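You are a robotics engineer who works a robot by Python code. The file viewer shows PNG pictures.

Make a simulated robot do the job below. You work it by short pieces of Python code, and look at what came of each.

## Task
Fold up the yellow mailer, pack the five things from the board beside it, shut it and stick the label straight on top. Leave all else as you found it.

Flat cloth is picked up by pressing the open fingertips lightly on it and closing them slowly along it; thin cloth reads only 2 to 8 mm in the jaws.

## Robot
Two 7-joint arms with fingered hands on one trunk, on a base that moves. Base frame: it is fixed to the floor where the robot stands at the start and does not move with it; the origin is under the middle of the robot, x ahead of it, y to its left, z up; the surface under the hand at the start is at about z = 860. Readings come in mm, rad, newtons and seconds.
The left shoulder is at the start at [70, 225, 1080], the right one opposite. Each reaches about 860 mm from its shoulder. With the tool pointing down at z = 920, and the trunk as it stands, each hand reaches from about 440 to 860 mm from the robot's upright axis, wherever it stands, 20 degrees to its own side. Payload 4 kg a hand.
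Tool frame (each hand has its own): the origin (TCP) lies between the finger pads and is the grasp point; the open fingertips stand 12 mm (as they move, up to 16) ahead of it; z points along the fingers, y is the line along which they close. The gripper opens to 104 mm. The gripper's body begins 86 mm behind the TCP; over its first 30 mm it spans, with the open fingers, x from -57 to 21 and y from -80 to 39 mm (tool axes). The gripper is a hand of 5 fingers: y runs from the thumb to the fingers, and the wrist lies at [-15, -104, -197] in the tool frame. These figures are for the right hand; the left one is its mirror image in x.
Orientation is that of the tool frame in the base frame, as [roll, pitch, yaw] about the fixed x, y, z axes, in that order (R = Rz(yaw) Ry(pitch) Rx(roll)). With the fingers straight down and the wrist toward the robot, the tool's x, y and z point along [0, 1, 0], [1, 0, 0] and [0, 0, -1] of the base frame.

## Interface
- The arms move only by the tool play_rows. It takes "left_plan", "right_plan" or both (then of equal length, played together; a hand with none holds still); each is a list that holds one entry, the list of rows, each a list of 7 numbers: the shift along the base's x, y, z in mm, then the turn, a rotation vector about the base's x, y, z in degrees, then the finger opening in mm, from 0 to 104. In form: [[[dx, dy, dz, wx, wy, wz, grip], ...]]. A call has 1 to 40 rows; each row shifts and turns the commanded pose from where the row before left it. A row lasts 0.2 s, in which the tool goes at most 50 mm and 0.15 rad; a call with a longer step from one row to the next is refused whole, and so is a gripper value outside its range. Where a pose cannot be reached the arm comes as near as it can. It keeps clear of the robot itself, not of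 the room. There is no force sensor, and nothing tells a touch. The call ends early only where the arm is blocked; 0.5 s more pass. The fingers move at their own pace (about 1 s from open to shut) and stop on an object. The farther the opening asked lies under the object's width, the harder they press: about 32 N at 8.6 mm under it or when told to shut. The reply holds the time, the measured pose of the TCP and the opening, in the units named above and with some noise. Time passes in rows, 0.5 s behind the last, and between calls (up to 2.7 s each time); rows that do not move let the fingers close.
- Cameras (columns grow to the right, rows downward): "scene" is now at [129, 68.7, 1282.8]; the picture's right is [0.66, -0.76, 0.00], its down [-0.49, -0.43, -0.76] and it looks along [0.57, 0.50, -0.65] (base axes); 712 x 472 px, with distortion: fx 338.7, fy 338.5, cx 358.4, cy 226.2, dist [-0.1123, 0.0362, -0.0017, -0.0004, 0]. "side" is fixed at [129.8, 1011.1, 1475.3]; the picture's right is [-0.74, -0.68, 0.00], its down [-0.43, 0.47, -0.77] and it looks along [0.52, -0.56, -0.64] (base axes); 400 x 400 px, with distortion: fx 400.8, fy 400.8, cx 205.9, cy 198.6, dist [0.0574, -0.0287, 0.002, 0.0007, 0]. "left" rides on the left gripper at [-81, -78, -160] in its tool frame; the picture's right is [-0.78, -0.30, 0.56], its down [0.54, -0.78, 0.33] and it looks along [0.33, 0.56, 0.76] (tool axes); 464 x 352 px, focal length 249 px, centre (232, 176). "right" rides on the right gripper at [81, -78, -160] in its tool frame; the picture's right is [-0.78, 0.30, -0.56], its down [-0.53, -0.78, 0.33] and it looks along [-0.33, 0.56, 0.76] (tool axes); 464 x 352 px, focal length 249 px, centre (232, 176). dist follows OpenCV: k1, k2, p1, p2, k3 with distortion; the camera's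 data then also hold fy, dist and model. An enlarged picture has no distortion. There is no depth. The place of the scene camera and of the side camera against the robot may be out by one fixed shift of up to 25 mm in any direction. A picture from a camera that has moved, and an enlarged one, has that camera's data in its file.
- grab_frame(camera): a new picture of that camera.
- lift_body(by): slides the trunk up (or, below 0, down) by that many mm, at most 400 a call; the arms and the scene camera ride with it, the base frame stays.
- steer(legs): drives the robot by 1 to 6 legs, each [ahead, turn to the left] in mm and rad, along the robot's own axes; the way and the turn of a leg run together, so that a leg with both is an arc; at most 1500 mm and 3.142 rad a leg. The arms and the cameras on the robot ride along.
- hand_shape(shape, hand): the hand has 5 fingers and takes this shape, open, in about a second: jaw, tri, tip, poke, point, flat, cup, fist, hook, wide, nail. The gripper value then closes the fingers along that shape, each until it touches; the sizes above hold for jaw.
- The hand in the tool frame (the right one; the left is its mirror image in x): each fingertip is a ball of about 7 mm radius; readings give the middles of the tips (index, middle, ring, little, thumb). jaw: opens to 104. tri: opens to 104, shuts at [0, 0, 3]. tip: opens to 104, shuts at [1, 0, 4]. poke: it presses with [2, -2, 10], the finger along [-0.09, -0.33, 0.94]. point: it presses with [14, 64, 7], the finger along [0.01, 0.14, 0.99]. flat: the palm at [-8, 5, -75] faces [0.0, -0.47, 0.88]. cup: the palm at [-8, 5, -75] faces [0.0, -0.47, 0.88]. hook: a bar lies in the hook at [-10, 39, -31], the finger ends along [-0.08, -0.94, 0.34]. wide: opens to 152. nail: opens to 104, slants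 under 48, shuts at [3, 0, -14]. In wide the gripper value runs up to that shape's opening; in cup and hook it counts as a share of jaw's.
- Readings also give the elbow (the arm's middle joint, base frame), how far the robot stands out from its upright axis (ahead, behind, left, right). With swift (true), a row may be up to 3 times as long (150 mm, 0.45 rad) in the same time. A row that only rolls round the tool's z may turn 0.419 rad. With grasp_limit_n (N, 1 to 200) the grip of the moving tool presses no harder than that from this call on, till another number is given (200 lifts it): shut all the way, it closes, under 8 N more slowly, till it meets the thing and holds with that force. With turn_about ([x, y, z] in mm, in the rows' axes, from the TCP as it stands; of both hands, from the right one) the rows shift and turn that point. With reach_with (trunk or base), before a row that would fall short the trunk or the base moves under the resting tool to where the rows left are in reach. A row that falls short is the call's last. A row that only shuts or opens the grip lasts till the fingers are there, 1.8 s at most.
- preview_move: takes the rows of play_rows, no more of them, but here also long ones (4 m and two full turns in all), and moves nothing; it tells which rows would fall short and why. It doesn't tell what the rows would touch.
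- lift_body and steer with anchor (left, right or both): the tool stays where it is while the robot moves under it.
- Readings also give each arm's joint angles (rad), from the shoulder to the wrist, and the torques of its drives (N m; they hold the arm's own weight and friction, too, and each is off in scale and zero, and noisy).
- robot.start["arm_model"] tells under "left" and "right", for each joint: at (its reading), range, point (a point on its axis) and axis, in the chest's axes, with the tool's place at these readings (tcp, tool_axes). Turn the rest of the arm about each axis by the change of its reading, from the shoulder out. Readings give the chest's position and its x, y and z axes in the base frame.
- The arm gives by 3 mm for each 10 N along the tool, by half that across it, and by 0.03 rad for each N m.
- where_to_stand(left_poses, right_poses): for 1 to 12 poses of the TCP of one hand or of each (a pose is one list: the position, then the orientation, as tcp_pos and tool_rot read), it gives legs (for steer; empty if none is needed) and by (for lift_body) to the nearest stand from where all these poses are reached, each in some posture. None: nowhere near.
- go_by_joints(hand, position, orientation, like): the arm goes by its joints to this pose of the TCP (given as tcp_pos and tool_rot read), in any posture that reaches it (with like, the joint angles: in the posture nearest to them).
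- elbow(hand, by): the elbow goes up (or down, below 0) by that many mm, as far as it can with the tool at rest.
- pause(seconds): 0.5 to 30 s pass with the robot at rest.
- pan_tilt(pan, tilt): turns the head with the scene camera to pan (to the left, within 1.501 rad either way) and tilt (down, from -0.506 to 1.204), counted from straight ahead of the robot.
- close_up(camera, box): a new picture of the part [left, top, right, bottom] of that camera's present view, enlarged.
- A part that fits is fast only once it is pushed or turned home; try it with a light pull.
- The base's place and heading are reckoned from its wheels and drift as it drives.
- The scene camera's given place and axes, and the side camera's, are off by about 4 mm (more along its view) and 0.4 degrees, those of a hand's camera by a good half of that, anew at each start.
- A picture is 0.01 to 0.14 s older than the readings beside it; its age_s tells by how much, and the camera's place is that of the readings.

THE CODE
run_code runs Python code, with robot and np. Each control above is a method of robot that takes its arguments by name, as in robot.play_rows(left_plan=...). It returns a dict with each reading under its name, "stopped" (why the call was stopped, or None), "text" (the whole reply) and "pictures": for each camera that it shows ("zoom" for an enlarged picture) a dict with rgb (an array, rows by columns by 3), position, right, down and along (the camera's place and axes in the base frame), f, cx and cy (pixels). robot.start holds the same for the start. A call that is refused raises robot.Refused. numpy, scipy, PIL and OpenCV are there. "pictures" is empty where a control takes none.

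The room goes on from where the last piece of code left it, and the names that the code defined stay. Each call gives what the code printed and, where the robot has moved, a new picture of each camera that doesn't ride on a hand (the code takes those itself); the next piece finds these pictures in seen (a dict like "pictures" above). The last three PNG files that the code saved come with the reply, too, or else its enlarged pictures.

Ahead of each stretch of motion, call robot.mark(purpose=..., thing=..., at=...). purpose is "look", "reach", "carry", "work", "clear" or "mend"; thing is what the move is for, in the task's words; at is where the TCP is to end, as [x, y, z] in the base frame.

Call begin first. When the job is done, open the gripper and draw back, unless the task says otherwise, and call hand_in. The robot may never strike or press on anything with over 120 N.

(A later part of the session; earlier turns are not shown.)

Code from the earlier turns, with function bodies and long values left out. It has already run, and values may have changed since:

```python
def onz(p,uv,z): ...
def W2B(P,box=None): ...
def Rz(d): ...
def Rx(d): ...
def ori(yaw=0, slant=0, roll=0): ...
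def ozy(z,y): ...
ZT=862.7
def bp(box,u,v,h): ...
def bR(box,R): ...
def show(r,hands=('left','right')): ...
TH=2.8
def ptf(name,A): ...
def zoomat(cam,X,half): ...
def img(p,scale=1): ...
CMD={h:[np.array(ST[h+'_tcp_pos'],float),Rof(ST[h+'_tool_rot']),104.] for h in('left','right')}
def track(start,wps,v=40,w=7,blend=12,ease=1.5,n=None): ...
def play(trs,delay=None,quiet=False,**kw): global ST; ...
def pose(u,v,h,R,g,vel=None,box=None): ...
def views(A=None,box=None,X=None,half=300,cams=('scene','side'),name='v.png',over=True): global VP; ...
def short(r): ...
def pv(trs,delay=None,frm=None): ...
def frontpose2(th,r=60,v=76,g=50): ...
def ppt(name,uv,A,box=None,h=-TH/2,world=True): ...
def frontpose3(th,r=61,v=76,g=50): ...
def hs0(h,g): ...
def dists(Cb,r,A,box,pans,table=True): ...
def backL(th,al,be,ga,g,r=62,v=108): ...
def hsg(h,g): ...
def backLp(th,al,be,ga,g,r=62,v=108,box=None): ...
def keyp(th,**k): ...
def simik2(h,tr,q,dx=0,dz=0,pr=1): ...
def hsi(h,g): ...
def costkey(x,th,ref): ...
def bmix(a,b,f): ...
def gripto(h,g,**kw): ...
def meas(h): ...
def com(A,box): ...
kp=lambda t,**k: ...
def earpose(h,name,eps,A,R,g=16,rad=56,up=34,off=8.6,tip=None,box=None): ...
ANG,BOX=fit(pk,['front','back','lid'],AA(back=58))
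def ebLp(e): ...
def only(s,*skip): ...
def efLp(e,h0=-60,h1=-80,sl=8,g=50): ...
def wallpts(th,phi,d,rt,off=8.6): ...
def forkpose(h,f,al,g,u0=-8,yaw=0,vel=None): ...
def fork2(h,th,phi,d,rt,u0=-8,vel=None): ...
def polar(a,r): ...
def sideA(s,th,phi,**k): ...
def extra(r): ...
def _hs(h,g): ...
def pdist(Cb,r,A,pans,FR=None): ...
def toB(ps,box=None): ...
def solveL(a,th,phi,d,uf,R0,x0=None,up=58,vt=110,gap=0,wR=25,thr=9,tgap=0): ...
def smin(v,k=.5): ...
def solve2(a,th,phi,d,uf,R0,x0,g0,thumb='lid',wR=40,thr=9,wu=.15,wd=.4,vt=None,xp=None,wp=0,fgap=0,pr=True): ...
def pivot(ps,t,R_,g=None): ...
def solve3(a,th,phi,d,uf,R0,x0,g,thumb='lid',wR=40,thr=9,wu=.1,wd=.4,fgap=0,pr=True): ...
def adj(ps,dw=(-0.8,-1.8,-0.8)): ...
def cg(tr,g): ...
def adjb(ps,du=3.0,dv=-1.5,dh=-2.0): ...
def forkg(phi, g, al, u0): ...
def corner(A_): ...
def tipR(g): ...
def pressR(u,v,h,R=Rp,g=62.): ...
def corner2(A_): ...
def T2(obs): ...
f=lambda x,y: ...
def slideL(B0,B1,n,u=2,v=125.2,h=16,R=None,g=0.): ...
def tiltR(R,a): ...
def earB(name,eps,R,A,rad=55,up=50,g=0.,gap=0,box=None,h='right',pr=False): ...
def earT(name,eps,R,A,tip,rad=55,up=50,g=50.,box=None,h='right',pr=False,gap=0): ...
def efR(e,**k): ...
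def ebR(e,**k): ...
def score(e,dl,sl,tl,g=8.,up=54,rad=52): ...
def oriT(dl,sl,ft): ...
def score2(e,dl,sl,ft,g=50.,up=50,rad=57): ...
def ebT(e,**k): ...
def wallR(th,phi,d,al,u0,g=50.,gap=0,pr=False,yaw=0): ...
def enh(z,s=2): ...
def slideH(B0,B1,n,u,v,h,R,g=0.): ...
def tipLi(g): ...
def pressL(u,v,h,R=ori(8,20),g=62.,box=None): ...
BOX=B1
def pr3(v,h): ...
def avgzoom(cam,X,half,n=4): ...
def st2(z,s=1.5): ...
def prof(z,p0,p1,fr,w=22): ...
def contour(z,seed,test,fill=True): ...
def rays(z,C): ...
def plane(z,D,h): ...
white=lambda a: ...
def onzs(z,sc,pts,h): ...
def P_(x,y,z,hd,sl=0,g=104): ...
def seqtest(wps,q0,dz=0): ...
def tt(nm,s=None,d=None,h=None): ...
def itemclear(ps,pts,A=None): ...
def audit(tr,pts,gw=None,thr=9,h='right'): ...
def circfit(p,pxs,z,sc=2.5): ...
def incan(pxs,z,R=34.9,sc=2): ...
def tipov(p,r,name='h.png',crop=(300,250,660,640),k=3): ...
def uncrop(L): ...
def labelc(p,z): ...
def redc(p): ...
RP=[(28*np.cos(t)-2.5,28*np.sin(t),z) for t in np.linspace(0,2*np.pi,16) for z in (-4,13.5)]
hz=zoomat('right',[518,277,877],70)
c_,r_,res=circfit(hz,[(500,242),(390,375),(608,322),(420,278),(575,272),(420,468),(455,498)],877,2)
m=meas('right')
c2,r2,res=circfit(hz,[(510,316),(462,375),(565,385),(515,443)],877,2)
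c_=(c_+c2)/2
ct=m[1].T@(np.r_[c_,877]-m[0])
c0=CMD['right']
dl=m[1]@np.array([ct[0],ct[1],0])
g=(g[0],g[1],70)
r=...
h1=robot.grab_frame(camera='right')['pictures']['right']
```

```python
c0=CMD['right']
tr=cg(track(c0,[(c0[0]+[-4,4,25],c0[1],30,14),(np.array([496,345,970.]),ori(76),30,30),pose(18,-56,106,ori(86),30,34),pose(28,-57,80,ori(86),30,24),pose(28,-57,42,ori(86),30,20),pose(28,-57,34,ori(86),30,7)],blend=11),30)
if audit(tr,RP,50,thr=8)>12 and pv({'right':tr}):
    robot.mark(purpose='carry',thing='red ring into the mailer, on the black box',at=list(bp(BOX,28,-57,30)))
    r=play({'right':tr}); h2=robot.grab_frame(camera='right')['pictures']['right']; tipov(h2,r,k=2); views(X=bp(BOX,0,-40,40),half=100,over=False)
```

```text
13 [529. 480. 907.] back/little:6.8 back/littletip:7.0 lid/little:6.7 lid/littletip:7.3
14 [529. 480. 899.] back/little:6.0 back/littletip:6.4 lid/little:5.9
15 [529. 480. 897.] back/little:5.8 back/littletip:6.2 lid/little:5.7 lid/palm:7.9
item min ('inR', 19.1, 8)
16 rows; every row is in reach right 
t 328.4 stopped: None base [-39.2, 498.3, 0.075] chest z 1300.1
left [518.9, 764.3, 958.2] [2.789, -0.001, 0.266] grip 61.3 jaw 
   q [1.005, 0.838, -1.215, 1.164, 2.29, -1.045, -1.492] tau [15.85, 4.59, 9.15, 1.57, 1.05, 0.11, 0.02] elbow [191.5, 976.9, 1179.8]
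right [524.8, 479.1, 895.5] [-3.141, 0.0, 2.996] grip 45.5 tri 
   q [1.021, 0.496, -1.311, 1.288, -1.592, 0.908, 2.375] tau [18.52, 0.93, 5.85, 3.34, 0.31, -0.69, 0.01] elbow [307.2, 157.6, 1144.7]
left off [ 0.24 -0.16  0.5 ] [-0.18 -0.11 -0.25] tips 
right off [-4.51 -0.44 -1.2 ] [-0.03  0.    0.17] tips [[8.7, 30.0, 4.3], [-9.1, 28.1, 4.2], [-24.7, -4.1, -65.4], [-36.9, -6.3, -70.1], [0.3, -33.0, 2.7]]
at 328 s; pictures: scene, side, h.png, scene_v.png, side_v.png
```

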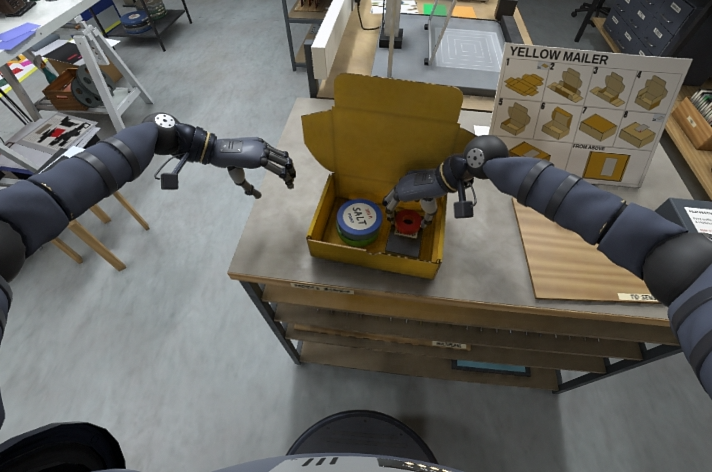

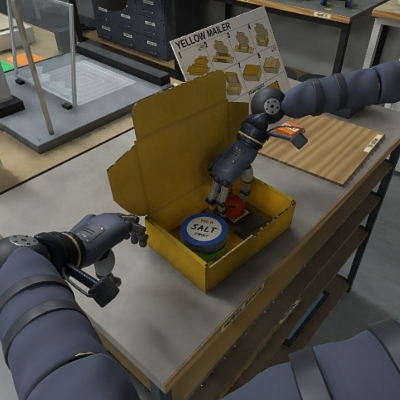

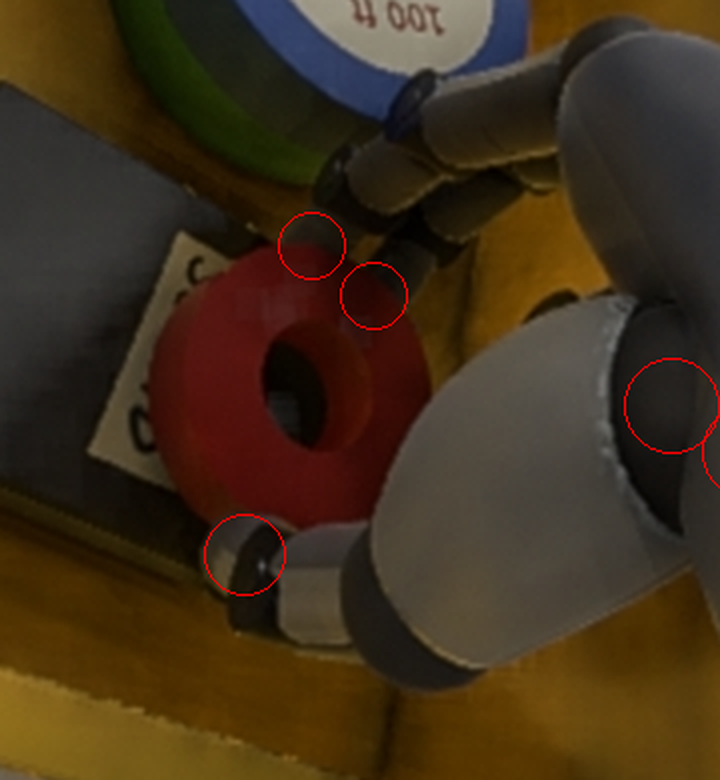

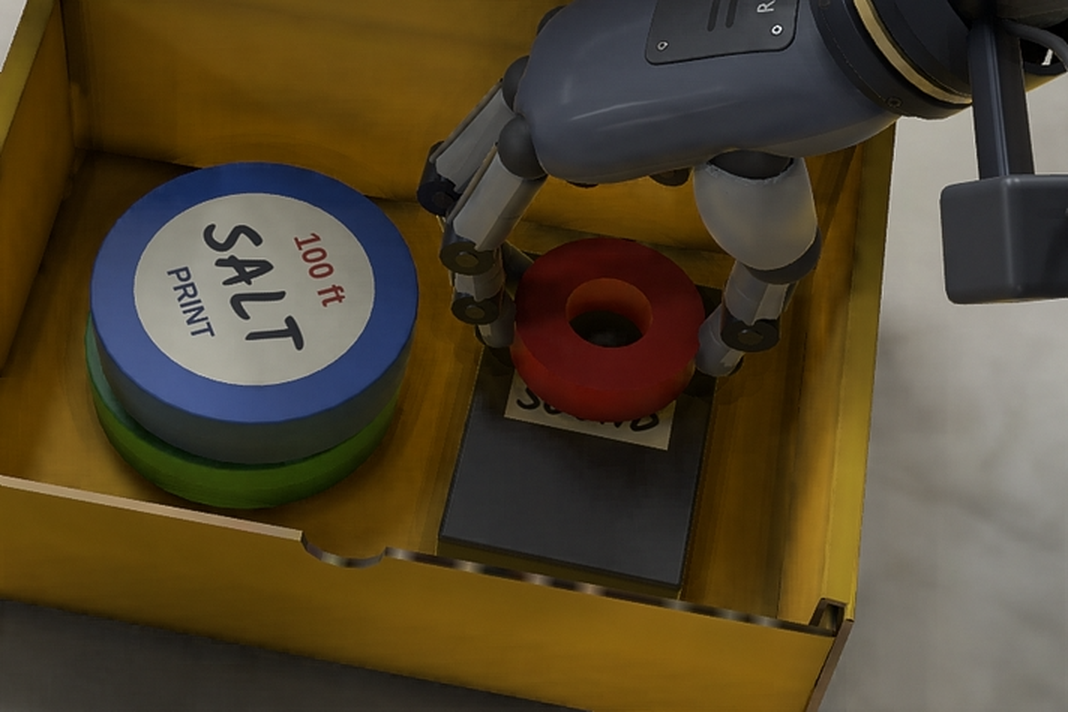

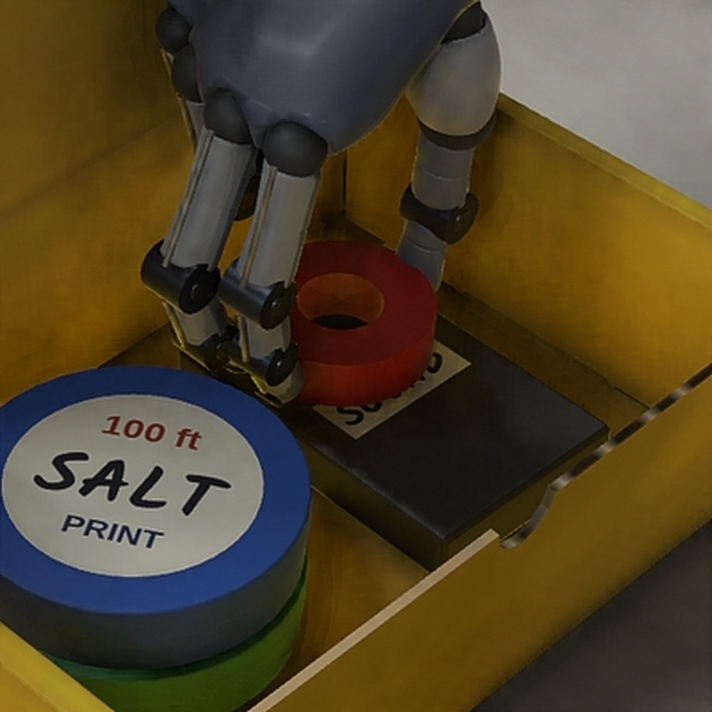

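```python
c0=CMD['right']; e=(c0[0]+[4,0,-3.2],c0[1],30)
r=play({'right':cg(track(c0,[e],v=4,ease=1),30)+[(e[0],e[1],64.)]},quiet=True); print(r['right_tcp_pos'])
robot.mark(purpose='reach',thing='orange STILLS box on the board',at=[619,104,886])
tr=cg(track(CMD['right'],[pose(26,-57,70,ori(86),64,22),pose(14,-60,106,ori(86),64,30),(np.array([505,315,968.]),ori(83),70,45),(np.array([585,160,950.]),ori(85),72,42),P_(621,102.5,920,85.5,0,72)+(28,)],v=42,blend=12),64)
tr=[(p,R,64. if i<5 else 72.) for i,(p,R,g) in enumerate(tr)]
audit(tr,None,thr=9)
if pv({'right':tr}):
    r=play({'right':tr})
    hz=zoomat('right',[619,104,893],70); img(hz,2).save('h.png')
    z=zoomat('scene',bp(BOX,0,0,20),110); img(z,1.5).save('zs.png')
```

```text
left off [ 0.24 -0.06  0.5 ] [-0.18 -0.11 -0.25] tips 
right off [-1.41 -0.04 -1.2 ] [-0.03  0.01  0.05] tips [[9.1, 38.8, 4.4], [-8.9, 39.3, 4.5], [-24.5, -6.6, -56.0], [-37.5, -7.8, -63.1], [-0.1, -40.1, 2.9]]
[531.9, 479.5, 892.3]
0 [532. 480. 900.] back/little:3.1 back/littletip:3.1 lid/little:3.0 lid/littletip:4.6 lid/palm:5.3 inR/thumb:8.3
1 [529. 480. 919.] back/littletip:7.5 lid/little:7.6 lid/littletip:7.7 inR/thumb:8.8
item min (None, 999)
16 rows; right hand would fall short: row 14, 15, 16 (row 14: the arm is stretched; short by 9.0 mm and 0.0 rad; no clear posture reaches the last pose from here; it does with the base 100.0 mm ahead and 0.0 to the left; it does with the tool turned by [-0.035, -0.524, 0.0] rad about the base axes; with reach_with the robot looks for a p
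at 330 s; pictures: scene, side
```

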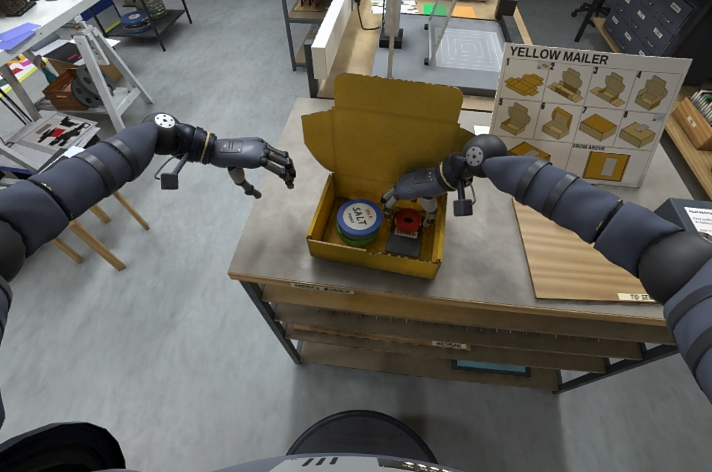

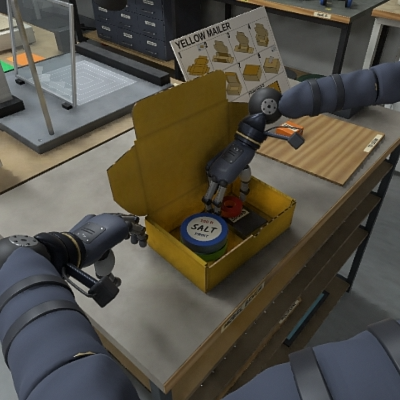

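```python
Ro=Rz(-4.5)@oriT(90,0,20)
tr=track(CMD['right'],[pose(26,-57,70,ori(86),64,22),pose(14,-60,106,ori(86),64,30),(np.array([505,315,968.]),Rz(-4.5)@oriT(88,0,8),70,45),(np.array([585,160,950.]),Ro,72,42),(np.array([617,102.5,920.]),Ro,72,28)],v=42,blend=12)
tr=[(p,R,64. if i<5 else 72.) for i,(p,R,g) in enumerate(tr)]
audit(tr[2:],None,thr=9)
if pv({'right':tr+[(np.array([621,102.5,885.]),Ro,72)]}):
    r=play({'right':tr})
    hz=zoomat('right',[619,104,893],70); img(hz,2).save('h.png')
    z=zoomat('scene',bp(BOX,0,0,20),110); img(z,1.5).save('zs.png')
```

```text
item min (None, 999)
16 rows; every row is in reach right 
t 334.0 stopped: None base [-39.2, 498.3, 0.075] chest z 1300.1
left [518.8, 764.4, 958.4] [2.789, -0.001, 0.266] grip 61.3 jaw 
   q [1.005, 0.838, -1.215, 1.164, 2.29, -1.045, -1.492] tau [16.01, 4.44, 9.14, 1.21, 1.07, 0.1, 0.03] elbow [191.5, 976.9, 1179.8]
right [615.8, 105.3, 919.9] [3.142, 0.347, 3.066] grip 73.3 tri 
   q [0.997, 0.834, -1.007, 0.702, -1.169, 1.173, 1.168] tau [16.67, 7.26, 3.81, 2.5, 0.59, -0.24, 0.06] elbow [257.9, 62.4, 1181.8]
left off [ 0.14 -0.06  0.7 ] [-0.18 -0.11 -0.25] tips 
right off [-1.2  2.8 -0.1] [-0.01  0.12  0.16] tips [[9.0, 43.9, 3.9], [-9.3, 43.5, 3.7], [-25.5, -7.0, -55.1], [-35.3, -8.4, -62.3], [0.6, -44.1, 3.7]]
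at 334 s; pictures: scene, side, h.png, zs.png
```

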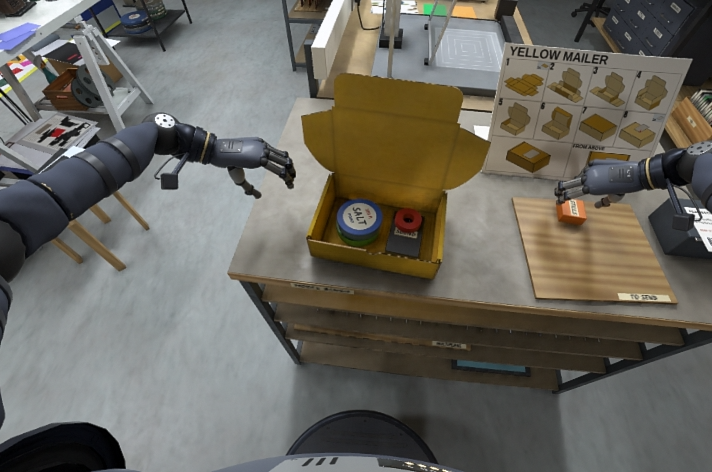

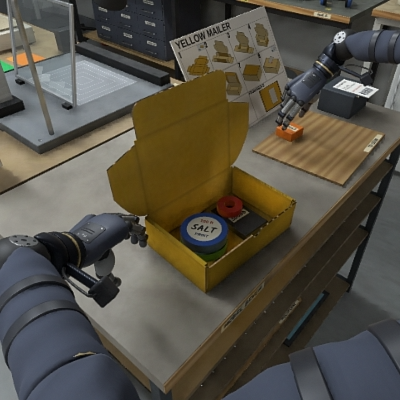

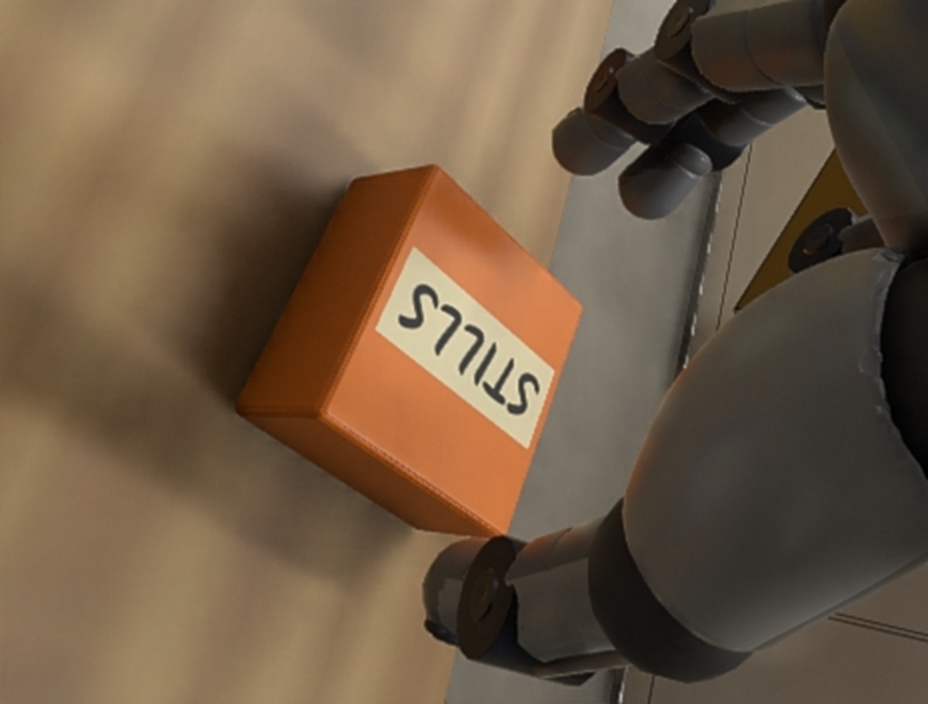

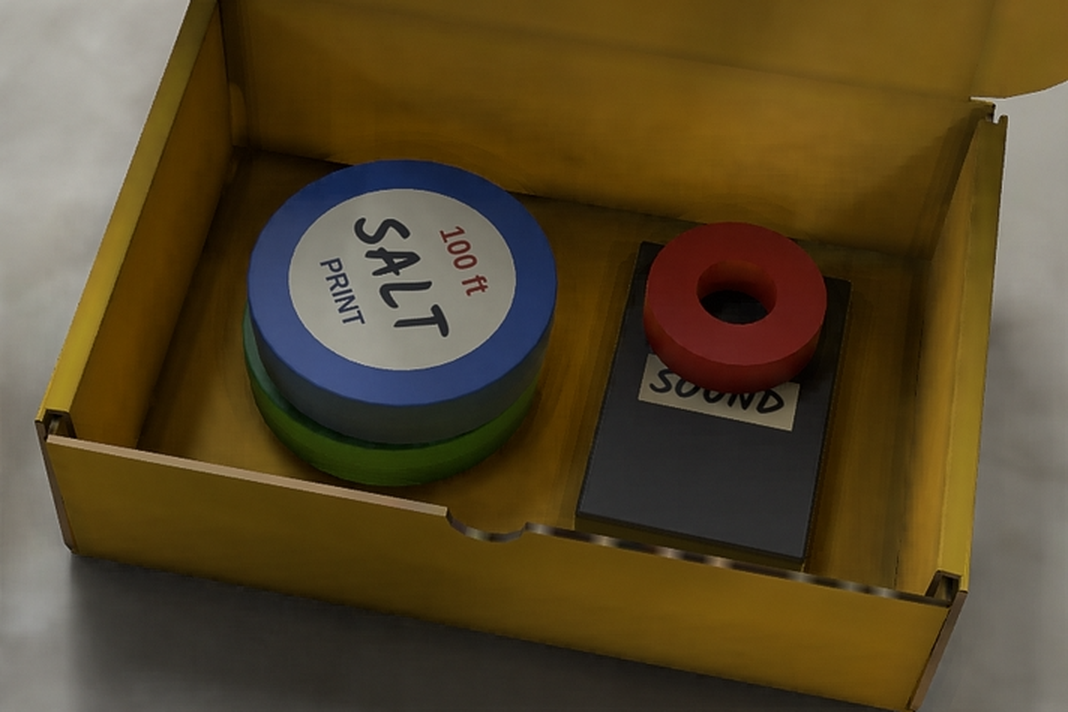

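```python
oc=np.array([onz(hz,np.array(p)/2,894.4) for p in [(436,165),(583,307),(503,537),(321,414)]]); print(oc.round(1),oc.mean(0))
rc=circfit(z,[(738,222),(646,292),(828,292),(737,364)],ZT+34,1.5); print('ring',W2B(np.r_[rc[0],0]),rc[1])
m=meas('right'); c0=CMD['right']; des=np.r_[oc.mean(0)[:2]+[-1.2,0],885.0]; g=(c0[0]+des-m[0],c0[1],72); print(des-m[0])
if np.linalg.norm((des-m[0])[:2])<7:
    r=play({'right':cg(track(c0,[(g[0]+[0,0,22],g[1],72),g],v=12,blend=4),72)},quiet=True); print(r['right_tcp_pos'])
    if abs(r['right_tcp_pos'][2]-885)<2.5:
        r=gripto('right',28,grasp_limit_n=15); print(r['right_grip_width'],r['right_tcp_pos'])
    h1=robot.grab_frame(camera='right')['pictures']['right']; tipov(h1,r,k=2.5)
```

```text
[[594.1 132.7 894.4]
 [647.4 129.1 894.4]
 [643.1  76.  894.4]
 [590.6  79.5 894.4]] [618.81 104.33 894.4 ]
ring [ 29.68 -58.11   0.  ] 28.2
[  1.81  -0.97 -34.9 ]
left off [ 0.34 -0.16  0.5 ] [-0.18 -0.11 -0.25] tips 
right off [-3.01  1.07 -0.1 ] [-0.08  0.07  0.08] tips [[9.0, 43.9, 3.9], [-9.3, 43.5, 3.7], [-25.5, -7.0, -55.1], [-35.3, -8.4, -62.3], [0.6, -44.1, 3.7]]
[615.8, 102.6, 885.0]
left off [ 0.34 -0.16  0.6 ] [-0.18 -0.11 -0.25] tips 
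right off [-3.01  1.07  0.1 ] [-0.08  0.07  0.08] tips [[8.7, 31.4, 3.8], [-8.8, 31.2, 4.7], [-25.2, -7.1, -59.6], [-35.9, -7.9, -65.8], [0.1, -34.0, 2.3]]
48.8 [615.8, 102.6, 885.2]
at 337 s; pictures: scene, side, h.png
```

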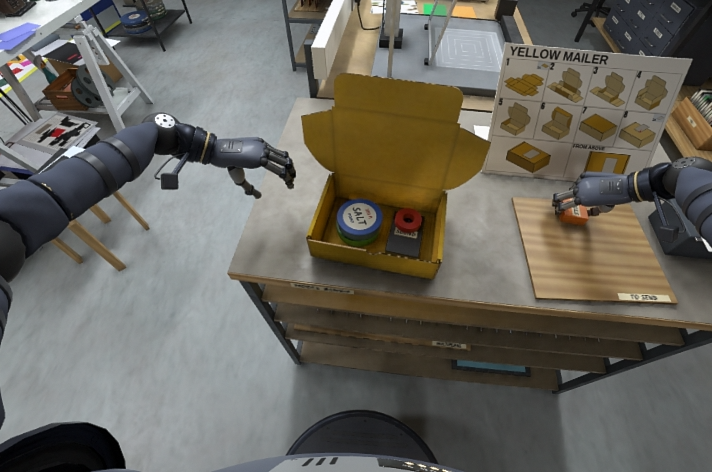

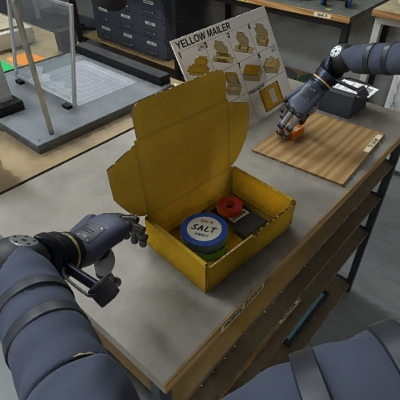

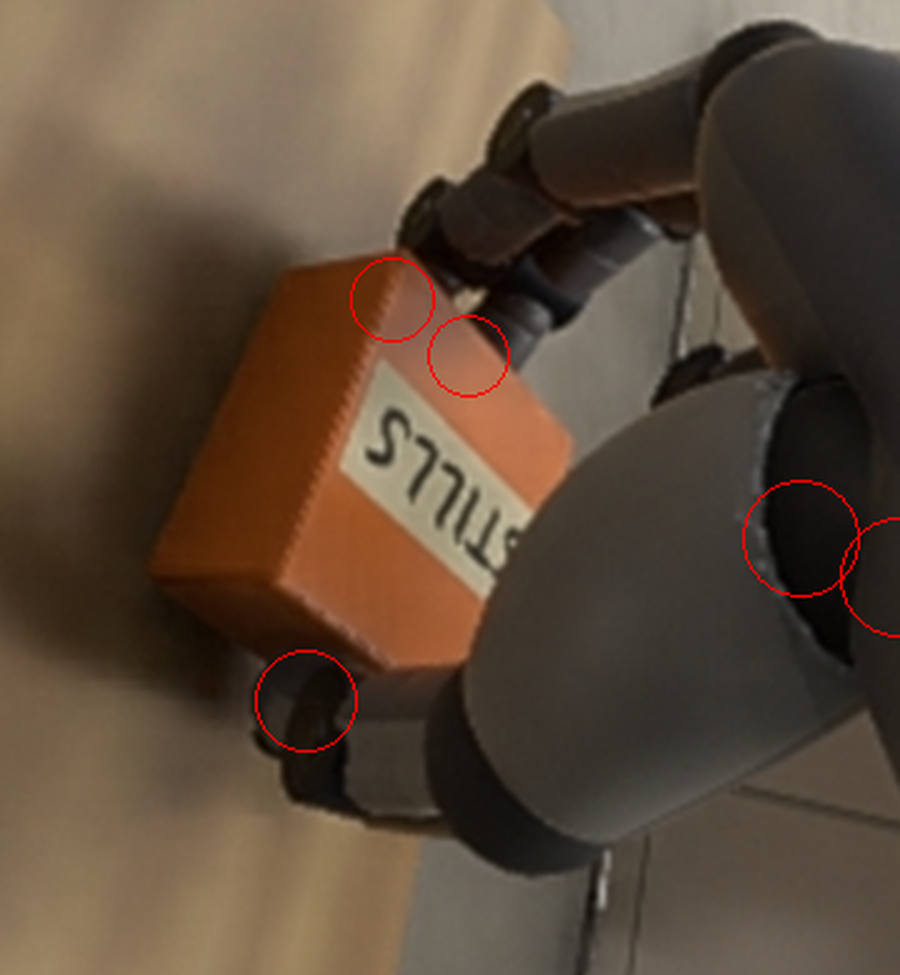

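```python
c0=CMD['right']; Rm=meas('right')[1]
OP=[Rm.T@np.array([3+x,y,z]) for x in(-27,0,27) for y in(-27,0,27) for z in(-17,9.5)]
Rq=oriT(90,0,20)
tr=cg(track(c0,[(c0[0]+[-4,4,35],c0[1],28,18),(np.array([485,335,974.]),c0[1],28,40),pose(-32,-57,110,Rq,28,36),pose(-32,-57,48,Rq,28,20),pose(-32,-57,38.5,Rq,28,7)],blend=12),28)
if audit(tr,OP,52,thr=10)>10 and pv({'right':tr}):
    robot.mark(purpose='carry',thing='orange STILLS box into the mailer, on the black box',at=list(bp(BOX,-33,-57,34)))
    r=play({'right':tr}); views(X=bp(BOX,0,-40,40),half=100,over=False)
```

```text
item min ('inR', 19.6, 11)
19 rows; every row is in reach right 
t 340.9 stopped: None base [-39.2, 498.3, 0.075] chest z 1299.4
left [519.0, 764.4, 958.2] [2.789, -0.001, 0.266] grip 61.3 jaw 
   q [1.005, 0.838, -1.215, 1.166, 2.29, -1.045, -1.491] tau [16.05, 4.92, 9.14, 1.63, 1.05, 0.12, 0.07] elbow [189.1, 977.0, 1180.8]
right [468.7, 486.9, 900.5] [3.139, 0.345, 3.062] grip 47.5 tri 
   q [0.873, 0.651, -1.319, 1.773, -2.215, 0.771, 2.716] tau [15.12, 1.71, 5.98, 4.02, -0.09, -0.94, -0.02] elbow [267.2, 110.1, 1126.7]
left off [ 0.34 -0.06  0.5 ] [-0.18 -0.11 -0.25] tips 
right off [-0.79  2.65 -0.7 ] [ 0.16  0.22 -0.  ] tips [[9.2, 29.9, 4.1], [-8.5, 30.1, 4.0], [-25.8, -4.7, -65.0], [-36.5, -4.8, -70.3], [-1.1, -34.5, 3.4]]
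at 341 s; pictures: scene, side, scene_v.png, side_v.png
```

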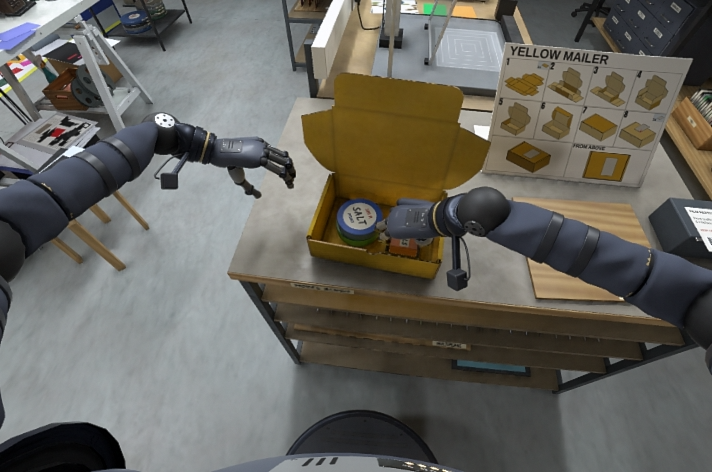

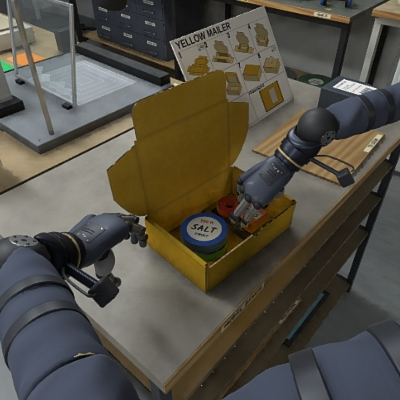

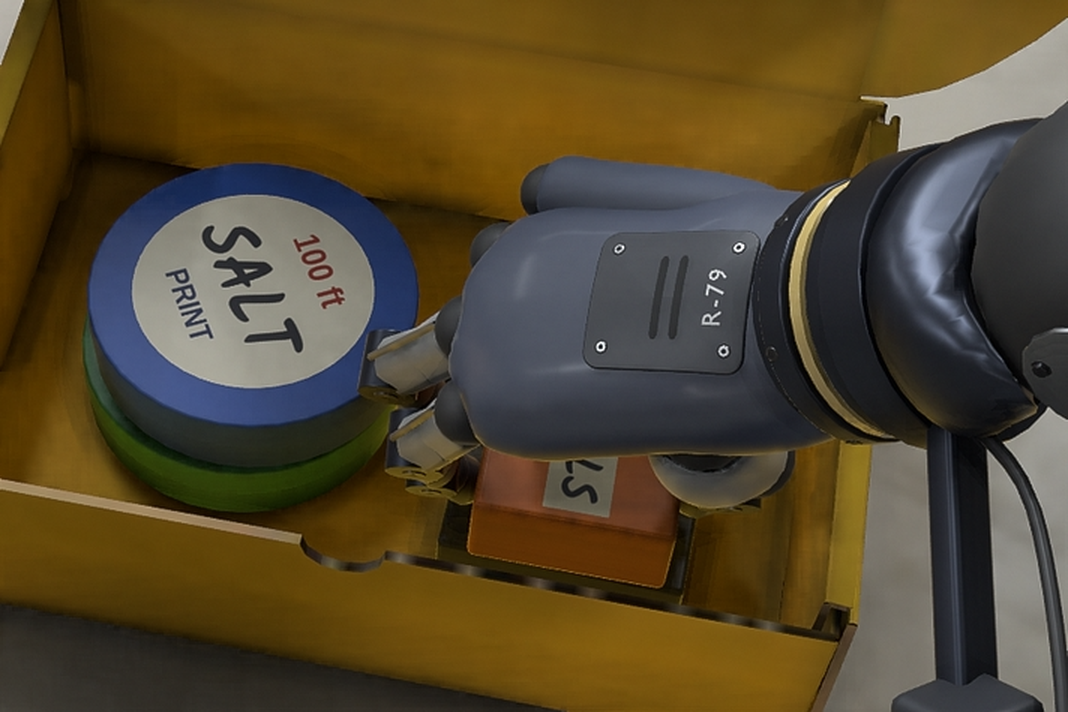

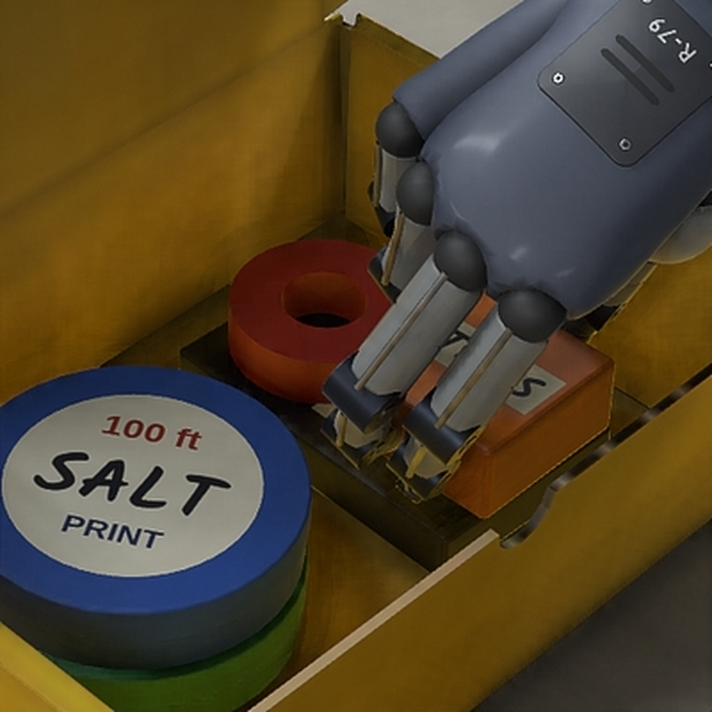

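```python
print(TH, ZT, BOX)
z=avgzoom('scene',[760,60,1060],150,3); img(z,2).save('card.png')
```

```text
2.8 862.7 {'c': array([505.87, 538.56]), 'yaw': np.float64(-0.0786655284366028)}
at 341 s; pictures: card.png
```

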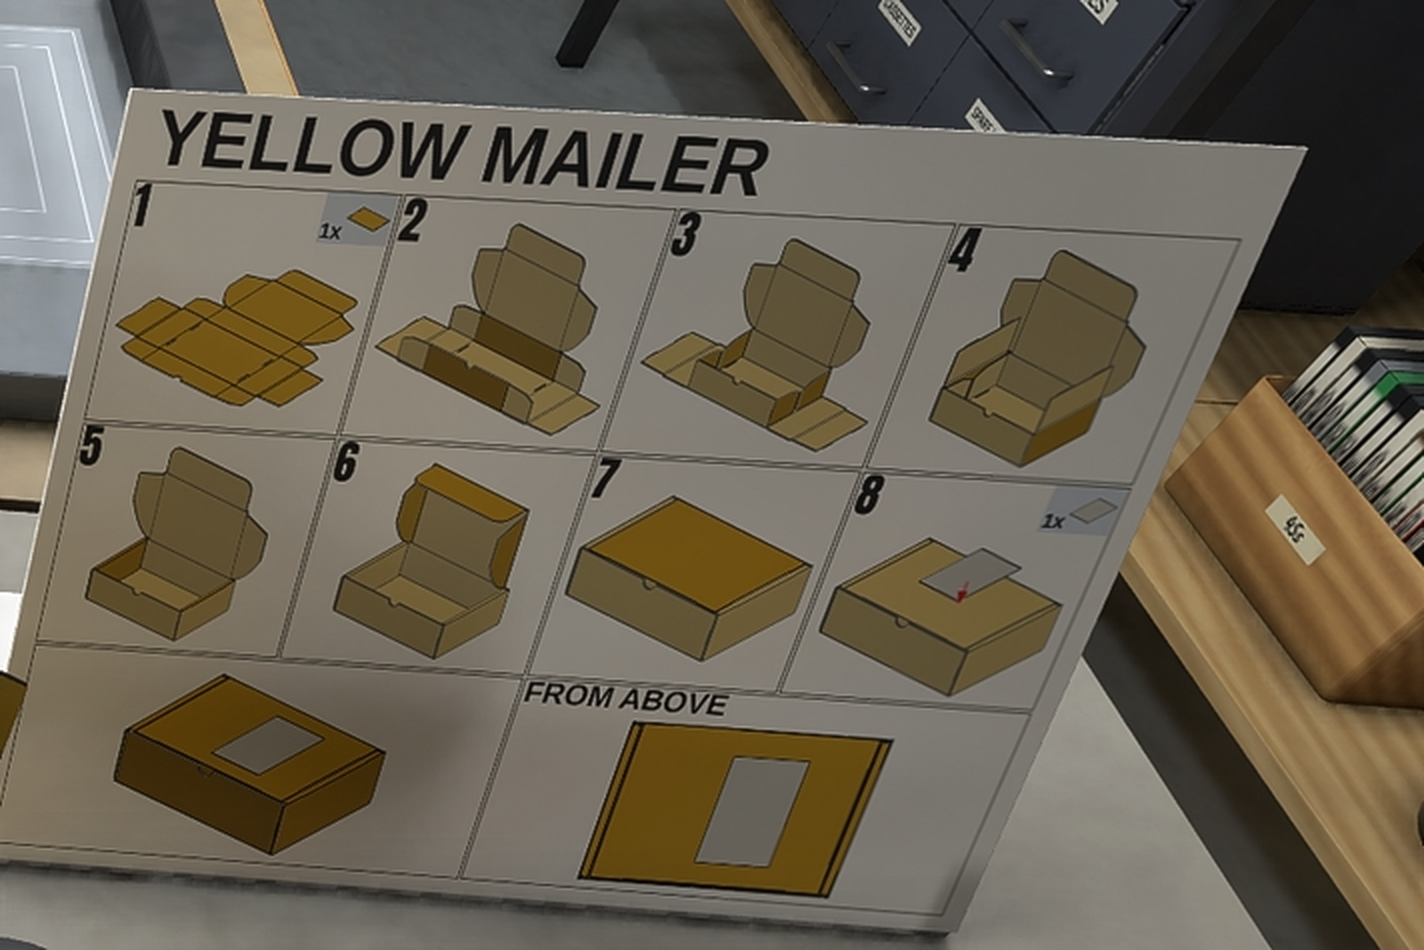

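```python
from scipy.optimize import brentq
def LA(beta=None,fl=0,tk=0,base=None,**k):
    a=dict(base or ANG); 
    if beta is not None: a['lid']=180-a['back']-beta
    a['flL']=a['flR']=fl; a['tuck']=tk; a.update(k); return a
def pp_(name,s,w,m,A):   # box-frame point; m>0 on the outer side, from mid-plane
    uv={'lid':(157.8+s,w),'tuck':(322.3+s,w),'flR':(157.8+s,-118-w),'flL':(157.8+s,118+w)}[name]
    return ppt(name,uv,A,h=-TH/2-m,world=False)
def mir(ps): return (ps[0]*[1,-1,1],np.diag([1,-1,1])@ps[1]@np.diag([-1,1,1]),ps[2])
def toW(ps,box=None): box=box or BOX; return (bp(box,*ps[0]),bR(box,ps[1]),ps[2])
def dists(h,ps,A,pans,sel=None):
    N,C,r,T=_hs(h,ps[2]); Cb=C@ps[1].T+ps[0]; m=np.ones(len(N),bool) if sel is None else np.array([n.startswith(sel) for n in N])
    d=pdist(Cb[m],r[m],A,pans); k=min(d,key=lambda k:d[k].min()); i=d[k].argmin(); return float(d[k][i]),k,str(N[m][i])
FING=('index','middle','ring','little'); THB=('thumb','thenar'); BODY=('palm','flange','wrist','cam')
def forkpose(phi,th,ft,sl,g=50,s0=124,d0=50,beta=None,gap=0):
    A=LA(beta,phi); R=oriT(th,sl,ft); T=_hs('right',g)[3][4]
    f=lambda m: dists('right',(pp_('flR',s0,d0,m,A)-R@T,R,g),A,['flR'],THB)[0]-gap
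    m=40
    while f(m)>0 and m>0: m-=1
    m=brentq(f,m,m+1)
    return (pp_('flR',s0,d0,m,A)-R@T,R,g),m,A
def wristW(h,ps):
    w=toW(ps); x=w[0]+w[1]@np.array([15 if h=='left' else -15,-104,-197]); sh=np.array([14,727,1300]) if h=='left' else np.array([47,279,1300]); return x.round(),round(np.linalg.norm(x-sh))
for ft,sl in [(20,0),(30,0),(30,15),(35,15),(25,20)]:
    print('ft',ft,'sl',sl)
    for phi in (0,20,45,70,95):
        f=lambda th: dists('right',forkpose(phi,th,ft,sl)[0],LA(None,phi),['lid','tuck'],FING)[0]
        th=170
        while f(th)>0 and th>40: th-=3
        try: th=brentq(f,th,th+3)
        except Exception as e: print('x')
        ps,m,A=forkpose(phi,th,ft,sl)
        print('  ',phi,round(th),round(m,1),ps[0].round(),dists('right',ps,A,['lid','tuck'],FING)[1:],'fl-fing',round(dists('right',ps,A,['flR'],FING)[0]),'body',round(dists('right',ps,A,['flR','lid','tuck'],BODY)[0]),wristW('right',ps),wristW('left',mir(ps)))
```

```text
ft 20 sl 0
   0 133 12.5 [  91. -144.  190.] ('lid', 'littletip') fl-fing 12 body 11 (array([ 590.,  322., 1266.]), 546) (array([ 623.,  739., 1266.]), 610)
   20 118 11.4 [  79. -140.  194.] ('lid', 'littletip') fl-fing 16 body 18 (array([ 558.,  310., 1263.]), 514) (array([ 593.,  757., 1263.]), 581)
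   45 101 9.4 [  66. -128.  199.] ('lid', 'littletip') fl-fing 24 body 23 (array([ 518.,  310., 1258.]), 474) (array([ 553.,  763., 1258.]), 542)
   70 87 8.9 [  58. -111.  203.] ('lid', 'littletip') fl-fing 33 body 26 (array([ 488.,  324., 1254.]), 446) (array([ 522.,  753., 1254.]), 511)
   95 80 8.9 [ 55. -90. 205.] ('lid', 'littletip') fl-fing 45 body 27 (array([ 475.,  345., 1252.]), 436) (array([ 506.,  734., 1252.]), 494)
ft 30 sl 0
   0 135 15.8 [  95. -145.  185.] ('lid', 'ringtip') fl-fing 7 body 23 (array([ 559.,  327., 1261.]), 515) (array([ 591.,  740., 1261.]), 579)
   20 119 14.5 [  82. -141.  191.] ('lid', 'littletip') fl-fing 14 body 31 (array([ 526.,  311., 1255.]), 482) (array([ 562.,  760., 1255.]), 550)
   45 97 11.4 [  69. -129.  199.] ('lid', 'littletip') fl-fing 20 body 35 (array([ 482.,  310., 1246.]), 439) (array([ 518.,  768., 1246.]), 509)
   70 80 8.9 [  61. -111.  205.] ('tuck', 'littletip') fl-fing 28 body 37 (array([ 448.,  326., 1236.]), 409) (array([ 482.,  757., 1236.]), 473)
   95 71 8.9 [ 58. -91. 208.] ('tuck', 'littletip') fl-fing 39 body 39 (array([ 434.,  349., 1232.]), 399) (array([ 464.,  737., 1232.]), 456)
ft 30 sl 15
   0 127 12.6 [  92. -143.  195.] ('lid', 'littletip') fl-fing 12 body 19 (array([ 584.,  276., 1251.]), 539) (array([ 624.,  786., 1251.]), 615)
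   20 109 11.4 [  80. -139.  201.] ('lid', 'littletip') fl-fing 13 body 28 (array([ 537.,  257., 1237.]), 494) (array([ 580.,  812., 1237.]), 576)
   45 85 8.9 [  69. -129.  209.] ('tuck', 'littletip') fl-fing 14 body 40 (array([ 472.,  259., 1214.]), 434) (array([ 516.,  820., 1214.]), 518)
   70 63 8.9 [  64. -116.  216.] ('tuck', 'littletip') fl-fing 17 body 50 (array([ 419.,  287., 1193.]), 388) (array([ 460.,  800., 1193.]), 464)
   95 43 8.9 [  64. -101.  221.] ('tuck', 'littletip') fl-fing 20 body 55 (array([ 385.,  332., 1175.]), 364) (array([ 419.,  761., 1175.]), 425)
ft 35 sl 15
   0 126 14.3 [  93. -143.  193.] ('lid', 'littletip') fl-fing 11 body 24 (array([ 568.,  277., 1248.]), 524) (array([ 609.,  788., 1248.]), 600)
   20 107 13.0 [  82. -140.  200.] ('lid', 'littletip') fl-fing 12 body 33 (array([ 520.,  256., 1230.]), 478) (array([ 564.,  815., 1230.]), 561)
   45 79 9.8 [  71. -130.  211.] ('tuck', 'littletip') fl-fing 11 body 48 (array([ 450.,  261., 1199.]), 415) (array([ 494.,  822., 1199.]), 499)
x
   70 38 8.9 [  71. -124.  223.] ('tuck', 'middletip') fl-fing 10 body 68 (array([ 375.,  319., 1156.]), 360) (array([ 411.,  776., 1156.]), 425)
x
   95 38 8.9 [  64. -103.  223.] ('tuck', 'ringtip') fl-fing 21 body 66 (array([ 370.,  340., 1157.]), 358) (array([ 403.,  756., 1157.]), 415)
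ft 25 sl 20
   0 126 10.1 [  89. -144.  200.] ('lid', 'littletip') fl-fing 12 body 13 (array([ 608.,  260., 1244.]), 565) (array([ 651.,  797., 1244.]), 643)
   20 108 9.2 [  78. -140.  205.] ('tuck', 'littletip') fl-fing 14 body 25 (array([ 558.,  242., 1231.]), 516) (array([ 603.,  823., 1231.]), 601)
   45 87 8.9 [  67. -130.  212.] ('tuck', 'littletip') fl-fing 15 body 38 (array([ 493.,  243., 1213.]), 455) (array([ 539.,  832., 1213.]), 542)
   70 66 8.9 [  62. -116.  217.] ('tuck', 'littletip') fl-fing 18 body 48 (array([ 435.,  270., 1193.]), 403) (array([ 478.,  815., 1193.]), 484)
   95 50 8.9 [  62. -100.  221.] ('tuck', 'littletip') fl-fing 23 body 51 (array([ 400.,  311., 1179.]), 375) (array([ 437.,  780., 1179.]), 443)
at 341 s; pictures: none, as the robot has not moved
```

```python
def lidaxes(A):
    R,t=ptf('lid',A); return R[:,0],-R[:,2]     # e_s, e_n
def cornerR(A,a,tau):
    es,en=lidaxes(A); inw=np.array([0,1.,0]); a_,t_=np.radians([a,tau])
    y=np.cos(a_)*en+np.sin(a_)*inw; z0=-np.sin(a_)*en+np.cos(a_)*inw
    return ozy(np.cos(t_)*z0-np.sin(t_)*es,y)
def cornerpose(beta,phi,a,tau,g,s0=118,d0=46,gap=0):
    A=LA(beta,phi); R=cornerR(A,a,tau); T=_hs('right',g)[3][4]
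    f=lambda m: dists('right',(pp_('flR',s0,d0,m,A)-R@T,R,g),A,['flR'],THB)[0]-gap
    m=45
    while f(m)>0 and m>0: m-=1
    m=brentq(f,m,m+1); return (pp_('flR',s0,d0,m,A)-R@T,R,g),m,A
def lidco(P,A):
    R,t=ptf('lid',A); Q=(np.array(P)-t)@R; return np.array([Q[...,0]-157.8,Q[...,1],-(Q[...,2]+TH/2)]).T.round(1)
for a,tau,g in [(22,55,44),(26,50,46),(26,25,46),(30,50,50)]:
    for beta in (95,45):
        ps,m,A=cornerpose(beta,95,a,tau,g); tips=_hs('right',g)[3]@ps[1].T+ps[0]
        print(a,tau,g,beta,'m',round(m,1),'fing',dists('right',ps,A,['lid','tuck','flR'],FING),'body',dists('right',ps,A,['lid','tuck','flR','outR'],BODY),'idx',lidco(tips[0],A),'mid',lidco(tips[1],A),wristW('right',ps),wristW('left',mir(ps)))
```

```text
22 55 44 95 m 8.9 fing (-2.2453861014812215, 'lid', 'indextip') body (23.264588271419427, 'tuck', 'palm') idx [121.  -95.9   6.2] mid [ 110.9 -108.6   11.3] (array([ 531.,  267., 1213.]), 492) (array([ 573.,  803., 1213.]), 571)
22 55 44 45 m 8.9 fing (-2.245386101481227, 'lid', 'indextip') body (23.264588271419427, 'tuck', 'palm') idx [121.  -95.9   6.2] mid [ 110.9 -108.6   11.3] (array([ 334.,  283., 1080.]), 362) (array([ 376.,  818., 1080.]), 433)
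26 50 46 95 m 8.9 fing (-2.3299658553541107, 'lid', 'indextip') body (26.670829878610405, 'tuck', 'palm') idx [121.5 -91.7   6.1] mid [ 110.2 -103.1   11.6] (array([ 546.,  254., 1200.]), 509) (array([ 590.,  814., 1200.]), 591)
26 50 46 45 m 8.9 fing (-2.3299658553541356, 'lid', 'indextip') body (26.67082987861042, 'tuck', 'palm') idx [121.5 -91.7   6.1] mid [ 110.2 -103.1   11.6] (array([ 353.,  269., 1084.]), 375) (array([ 397.,  829., 1084.]), 452)
26 25 46 95 m 8.9 fing (-1.4844369027184872, 'lid', 'indextip') body (47.20864766115533, 'lid', 'palm') idx [123.2 -93.4   6.9] mid [107.6 -99.5   9.9] (array([ 557.,  210., 1125.]), 543) (array([ 608.,  855., 1125.]), 632)
26 25 46 45 m 8.9 fing (-1.4844369027184747, 'lid', 'indextip') body (47.208647661155354, 'lid', 'palm') idx [123.2 -93.4   6.9] mid [107.6 -99.5   9.9] (array([ 416.,  221., 1047.]), 451) (array([ 467.,  866., 1047.]), 537)
30 50 50 95 m 8.9 fing (-1.167821208464506, 'lid', 'indextip') body (24.431311099056742, 'tuck', 'palm') idx [121.5 -86.1   7.2] mid [110.2 -97.1  13.6] (array([ 559.,  254., 1199.]), 522) (array([ 603.,  812., 1199.]), 603)
30 50 50 45 m 8.9 fing (-1.1678212084644972, 'lid', 'indextip') body (24.431311099056707, 'tuck', 'palm') idx [121.5 -86.1   7.2] mid [110.2 -97.1  13.6] (array([ 362.,  269., 1093.]), 377) (array([ 406.,  827., 1093.]), 455)
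at 341 s; pictures: none, as the robot has not moved
```

```python
G=48
def forksolve(phi,ft,sl=0,s0=121,beta=None,fg=0.0):
    f=lambda th: dists('right',forkpose(phi,th,ft,sl,G,s0,beta=beta)[0],LA(beta,phi),['lid','tuck'],FING)[0]-fg
    th=160
    while f(th)>0 and th>60: th-=3
    th=brentq(f,th,th+3); ps,m,A=forkpose(phi,th,ft,sl,G,s0,beta=beta); return ps,th,A
FK=[]
for phi,ft in [(0,27),(10,27),(20,26),(32,25),(45,23),(58,22),(70,20),(83,20),(96,20),(102,20)]:
    ps,th,A=forksolve(phi,ft); FK.append(ps); tips=_hs('right',G)[3]@ps[1].T+ps[0]
    print(phi,round(th),'little',lidco(tips[3],A),'thumb',lidco(tips[4],A),wristW('left',mir(ps))[1])
# entry along -z of the tool
for k in (0,10,20,30,45,60):
    for nm,ps0,A in (('in',FK[0],LA(None,0)),):
        ps=(ps0[0]-k*ps0[1][:,2],ps0[1],G); print(nm,k,dists('right',ps,A,['lid','tuck','flR'],THB),dists('right',ps,A,['lid','tuck','flR'],FING),wristW('left',mir(ps))[1])
```

```text
0 137 little [124.4 -91.1  -8.4] thumb [ 121.  -168.    15.8] 591
10 128 little [130.4 -91.1  -8.4] thumb [ 121.  -169.9    6.2] 577
20 120 little [136.9 -90.7  -8.4] thumb [ 121.  -169.7   -4.3] 564
32 110 little [143.7 -89.8  -8.4] thumb [ 121.  -166.8  -16.2] 548
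45 100 little [149.4 -87.6  -8.4] thumb [ 121.  -160.5  -28.2] 533
58 92 little [153.7 -84.4  -8.4] thumb [ 121.  -152.   -37.7] 517
70 87 little [155.  -79.6  -8.4] thumb [ 121.  -143.5  -43.9] 511
83 82 little [157.2 -73.1  -8.4] thumb [ 121.  -132.9  -48.5] 500
96 80 little [158.2 -63.8  -8.4] thumb [ 121.  -121.6  -50.7] 494
102 80 little [158.2 -58.6  -8.4] thumb [ 121.  -116.3  -50.8] 493
in 0 (-1.2434497875801753e-14, 'flR', 'thumb') (-1.5987211554602254e-14, 'lid', 'littletip') 591
in 10 (-2.0857606658478165, 'flR', 'thumbtip') (5.311687213111934, 'lid', 'littletip') 586
in 20 (-3.8722066404520077, 'flR', 'thumbtip') (10.623374426223887, 'lid', 'littletip') 581
in 30 (-3.068815756453718, 'flR', 'thumbtip') (15.935061639335839, 'lid', 'littletip') 576
in 45 (10.653531764188926, 'flR', 'thumbtip') (23.902592459003763, 'lid', 'littletip') 569
in 60 (24.935321977539473, 'flR', 'thumbtip') (31.87012327867169, 'tuck', 'littletip') 562
at 341 s; pictures: none, as the robot has not moved
```

```python
c0=CMD['right']; e=(c0[0]+[0.5,-1,-4.4],c0[1],28)
r=play({'right':cg(track(c0,[e],v=5,ease=1),28)+[(e[0],e[1],66.)]},quiet=True); print(r['right_tcp_pos'])
PRE0=(np.array([30,-165,250.]),oriT(122,0,28),66)
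trR=cg(track(CMD['right'],[pose(-36,-57,104,Rq,66,24),toW(PRE0)+(40,)],blend=14),66)
trL=track(CMD['left'],[toW(mir(PRE0))[:2]+(42,34)],blend=0,n=len(trR))
audit(trR,None,thr=10); audit(trL,None,thr=15,h='left')
ok=pv({'right':trR,'left':trL})
```

```text
left off [ 0.24 -0.06  0.5 ] [-0.18 -0.11 -0.25] tips 
right off [0.41 1.45 0.2 ] [ 0.16  0.22 -0.  ] tips [[8.7, 40.0, 4.5], [-8.5, 40.3, 4.3], [-25.9, -5.7, -57.0], [-36.9, -8.2, -64.6], [0.4, -41.1, 2.3]]
[470.4, 484.7, 897.0]
0 [470. 483. 904.] spR/thumb:9.0 inR/thumb:6.7 inR/thumbtip:7.7
1 [468. 484. 924.] spR/thumb:9.9 inR/thumb:9.3 inR/thumbtip:9.8
item min (None, 999)
item min (None, 999)
10 rows; every row is in reach left
at 343 s; pictures: scene, side
```

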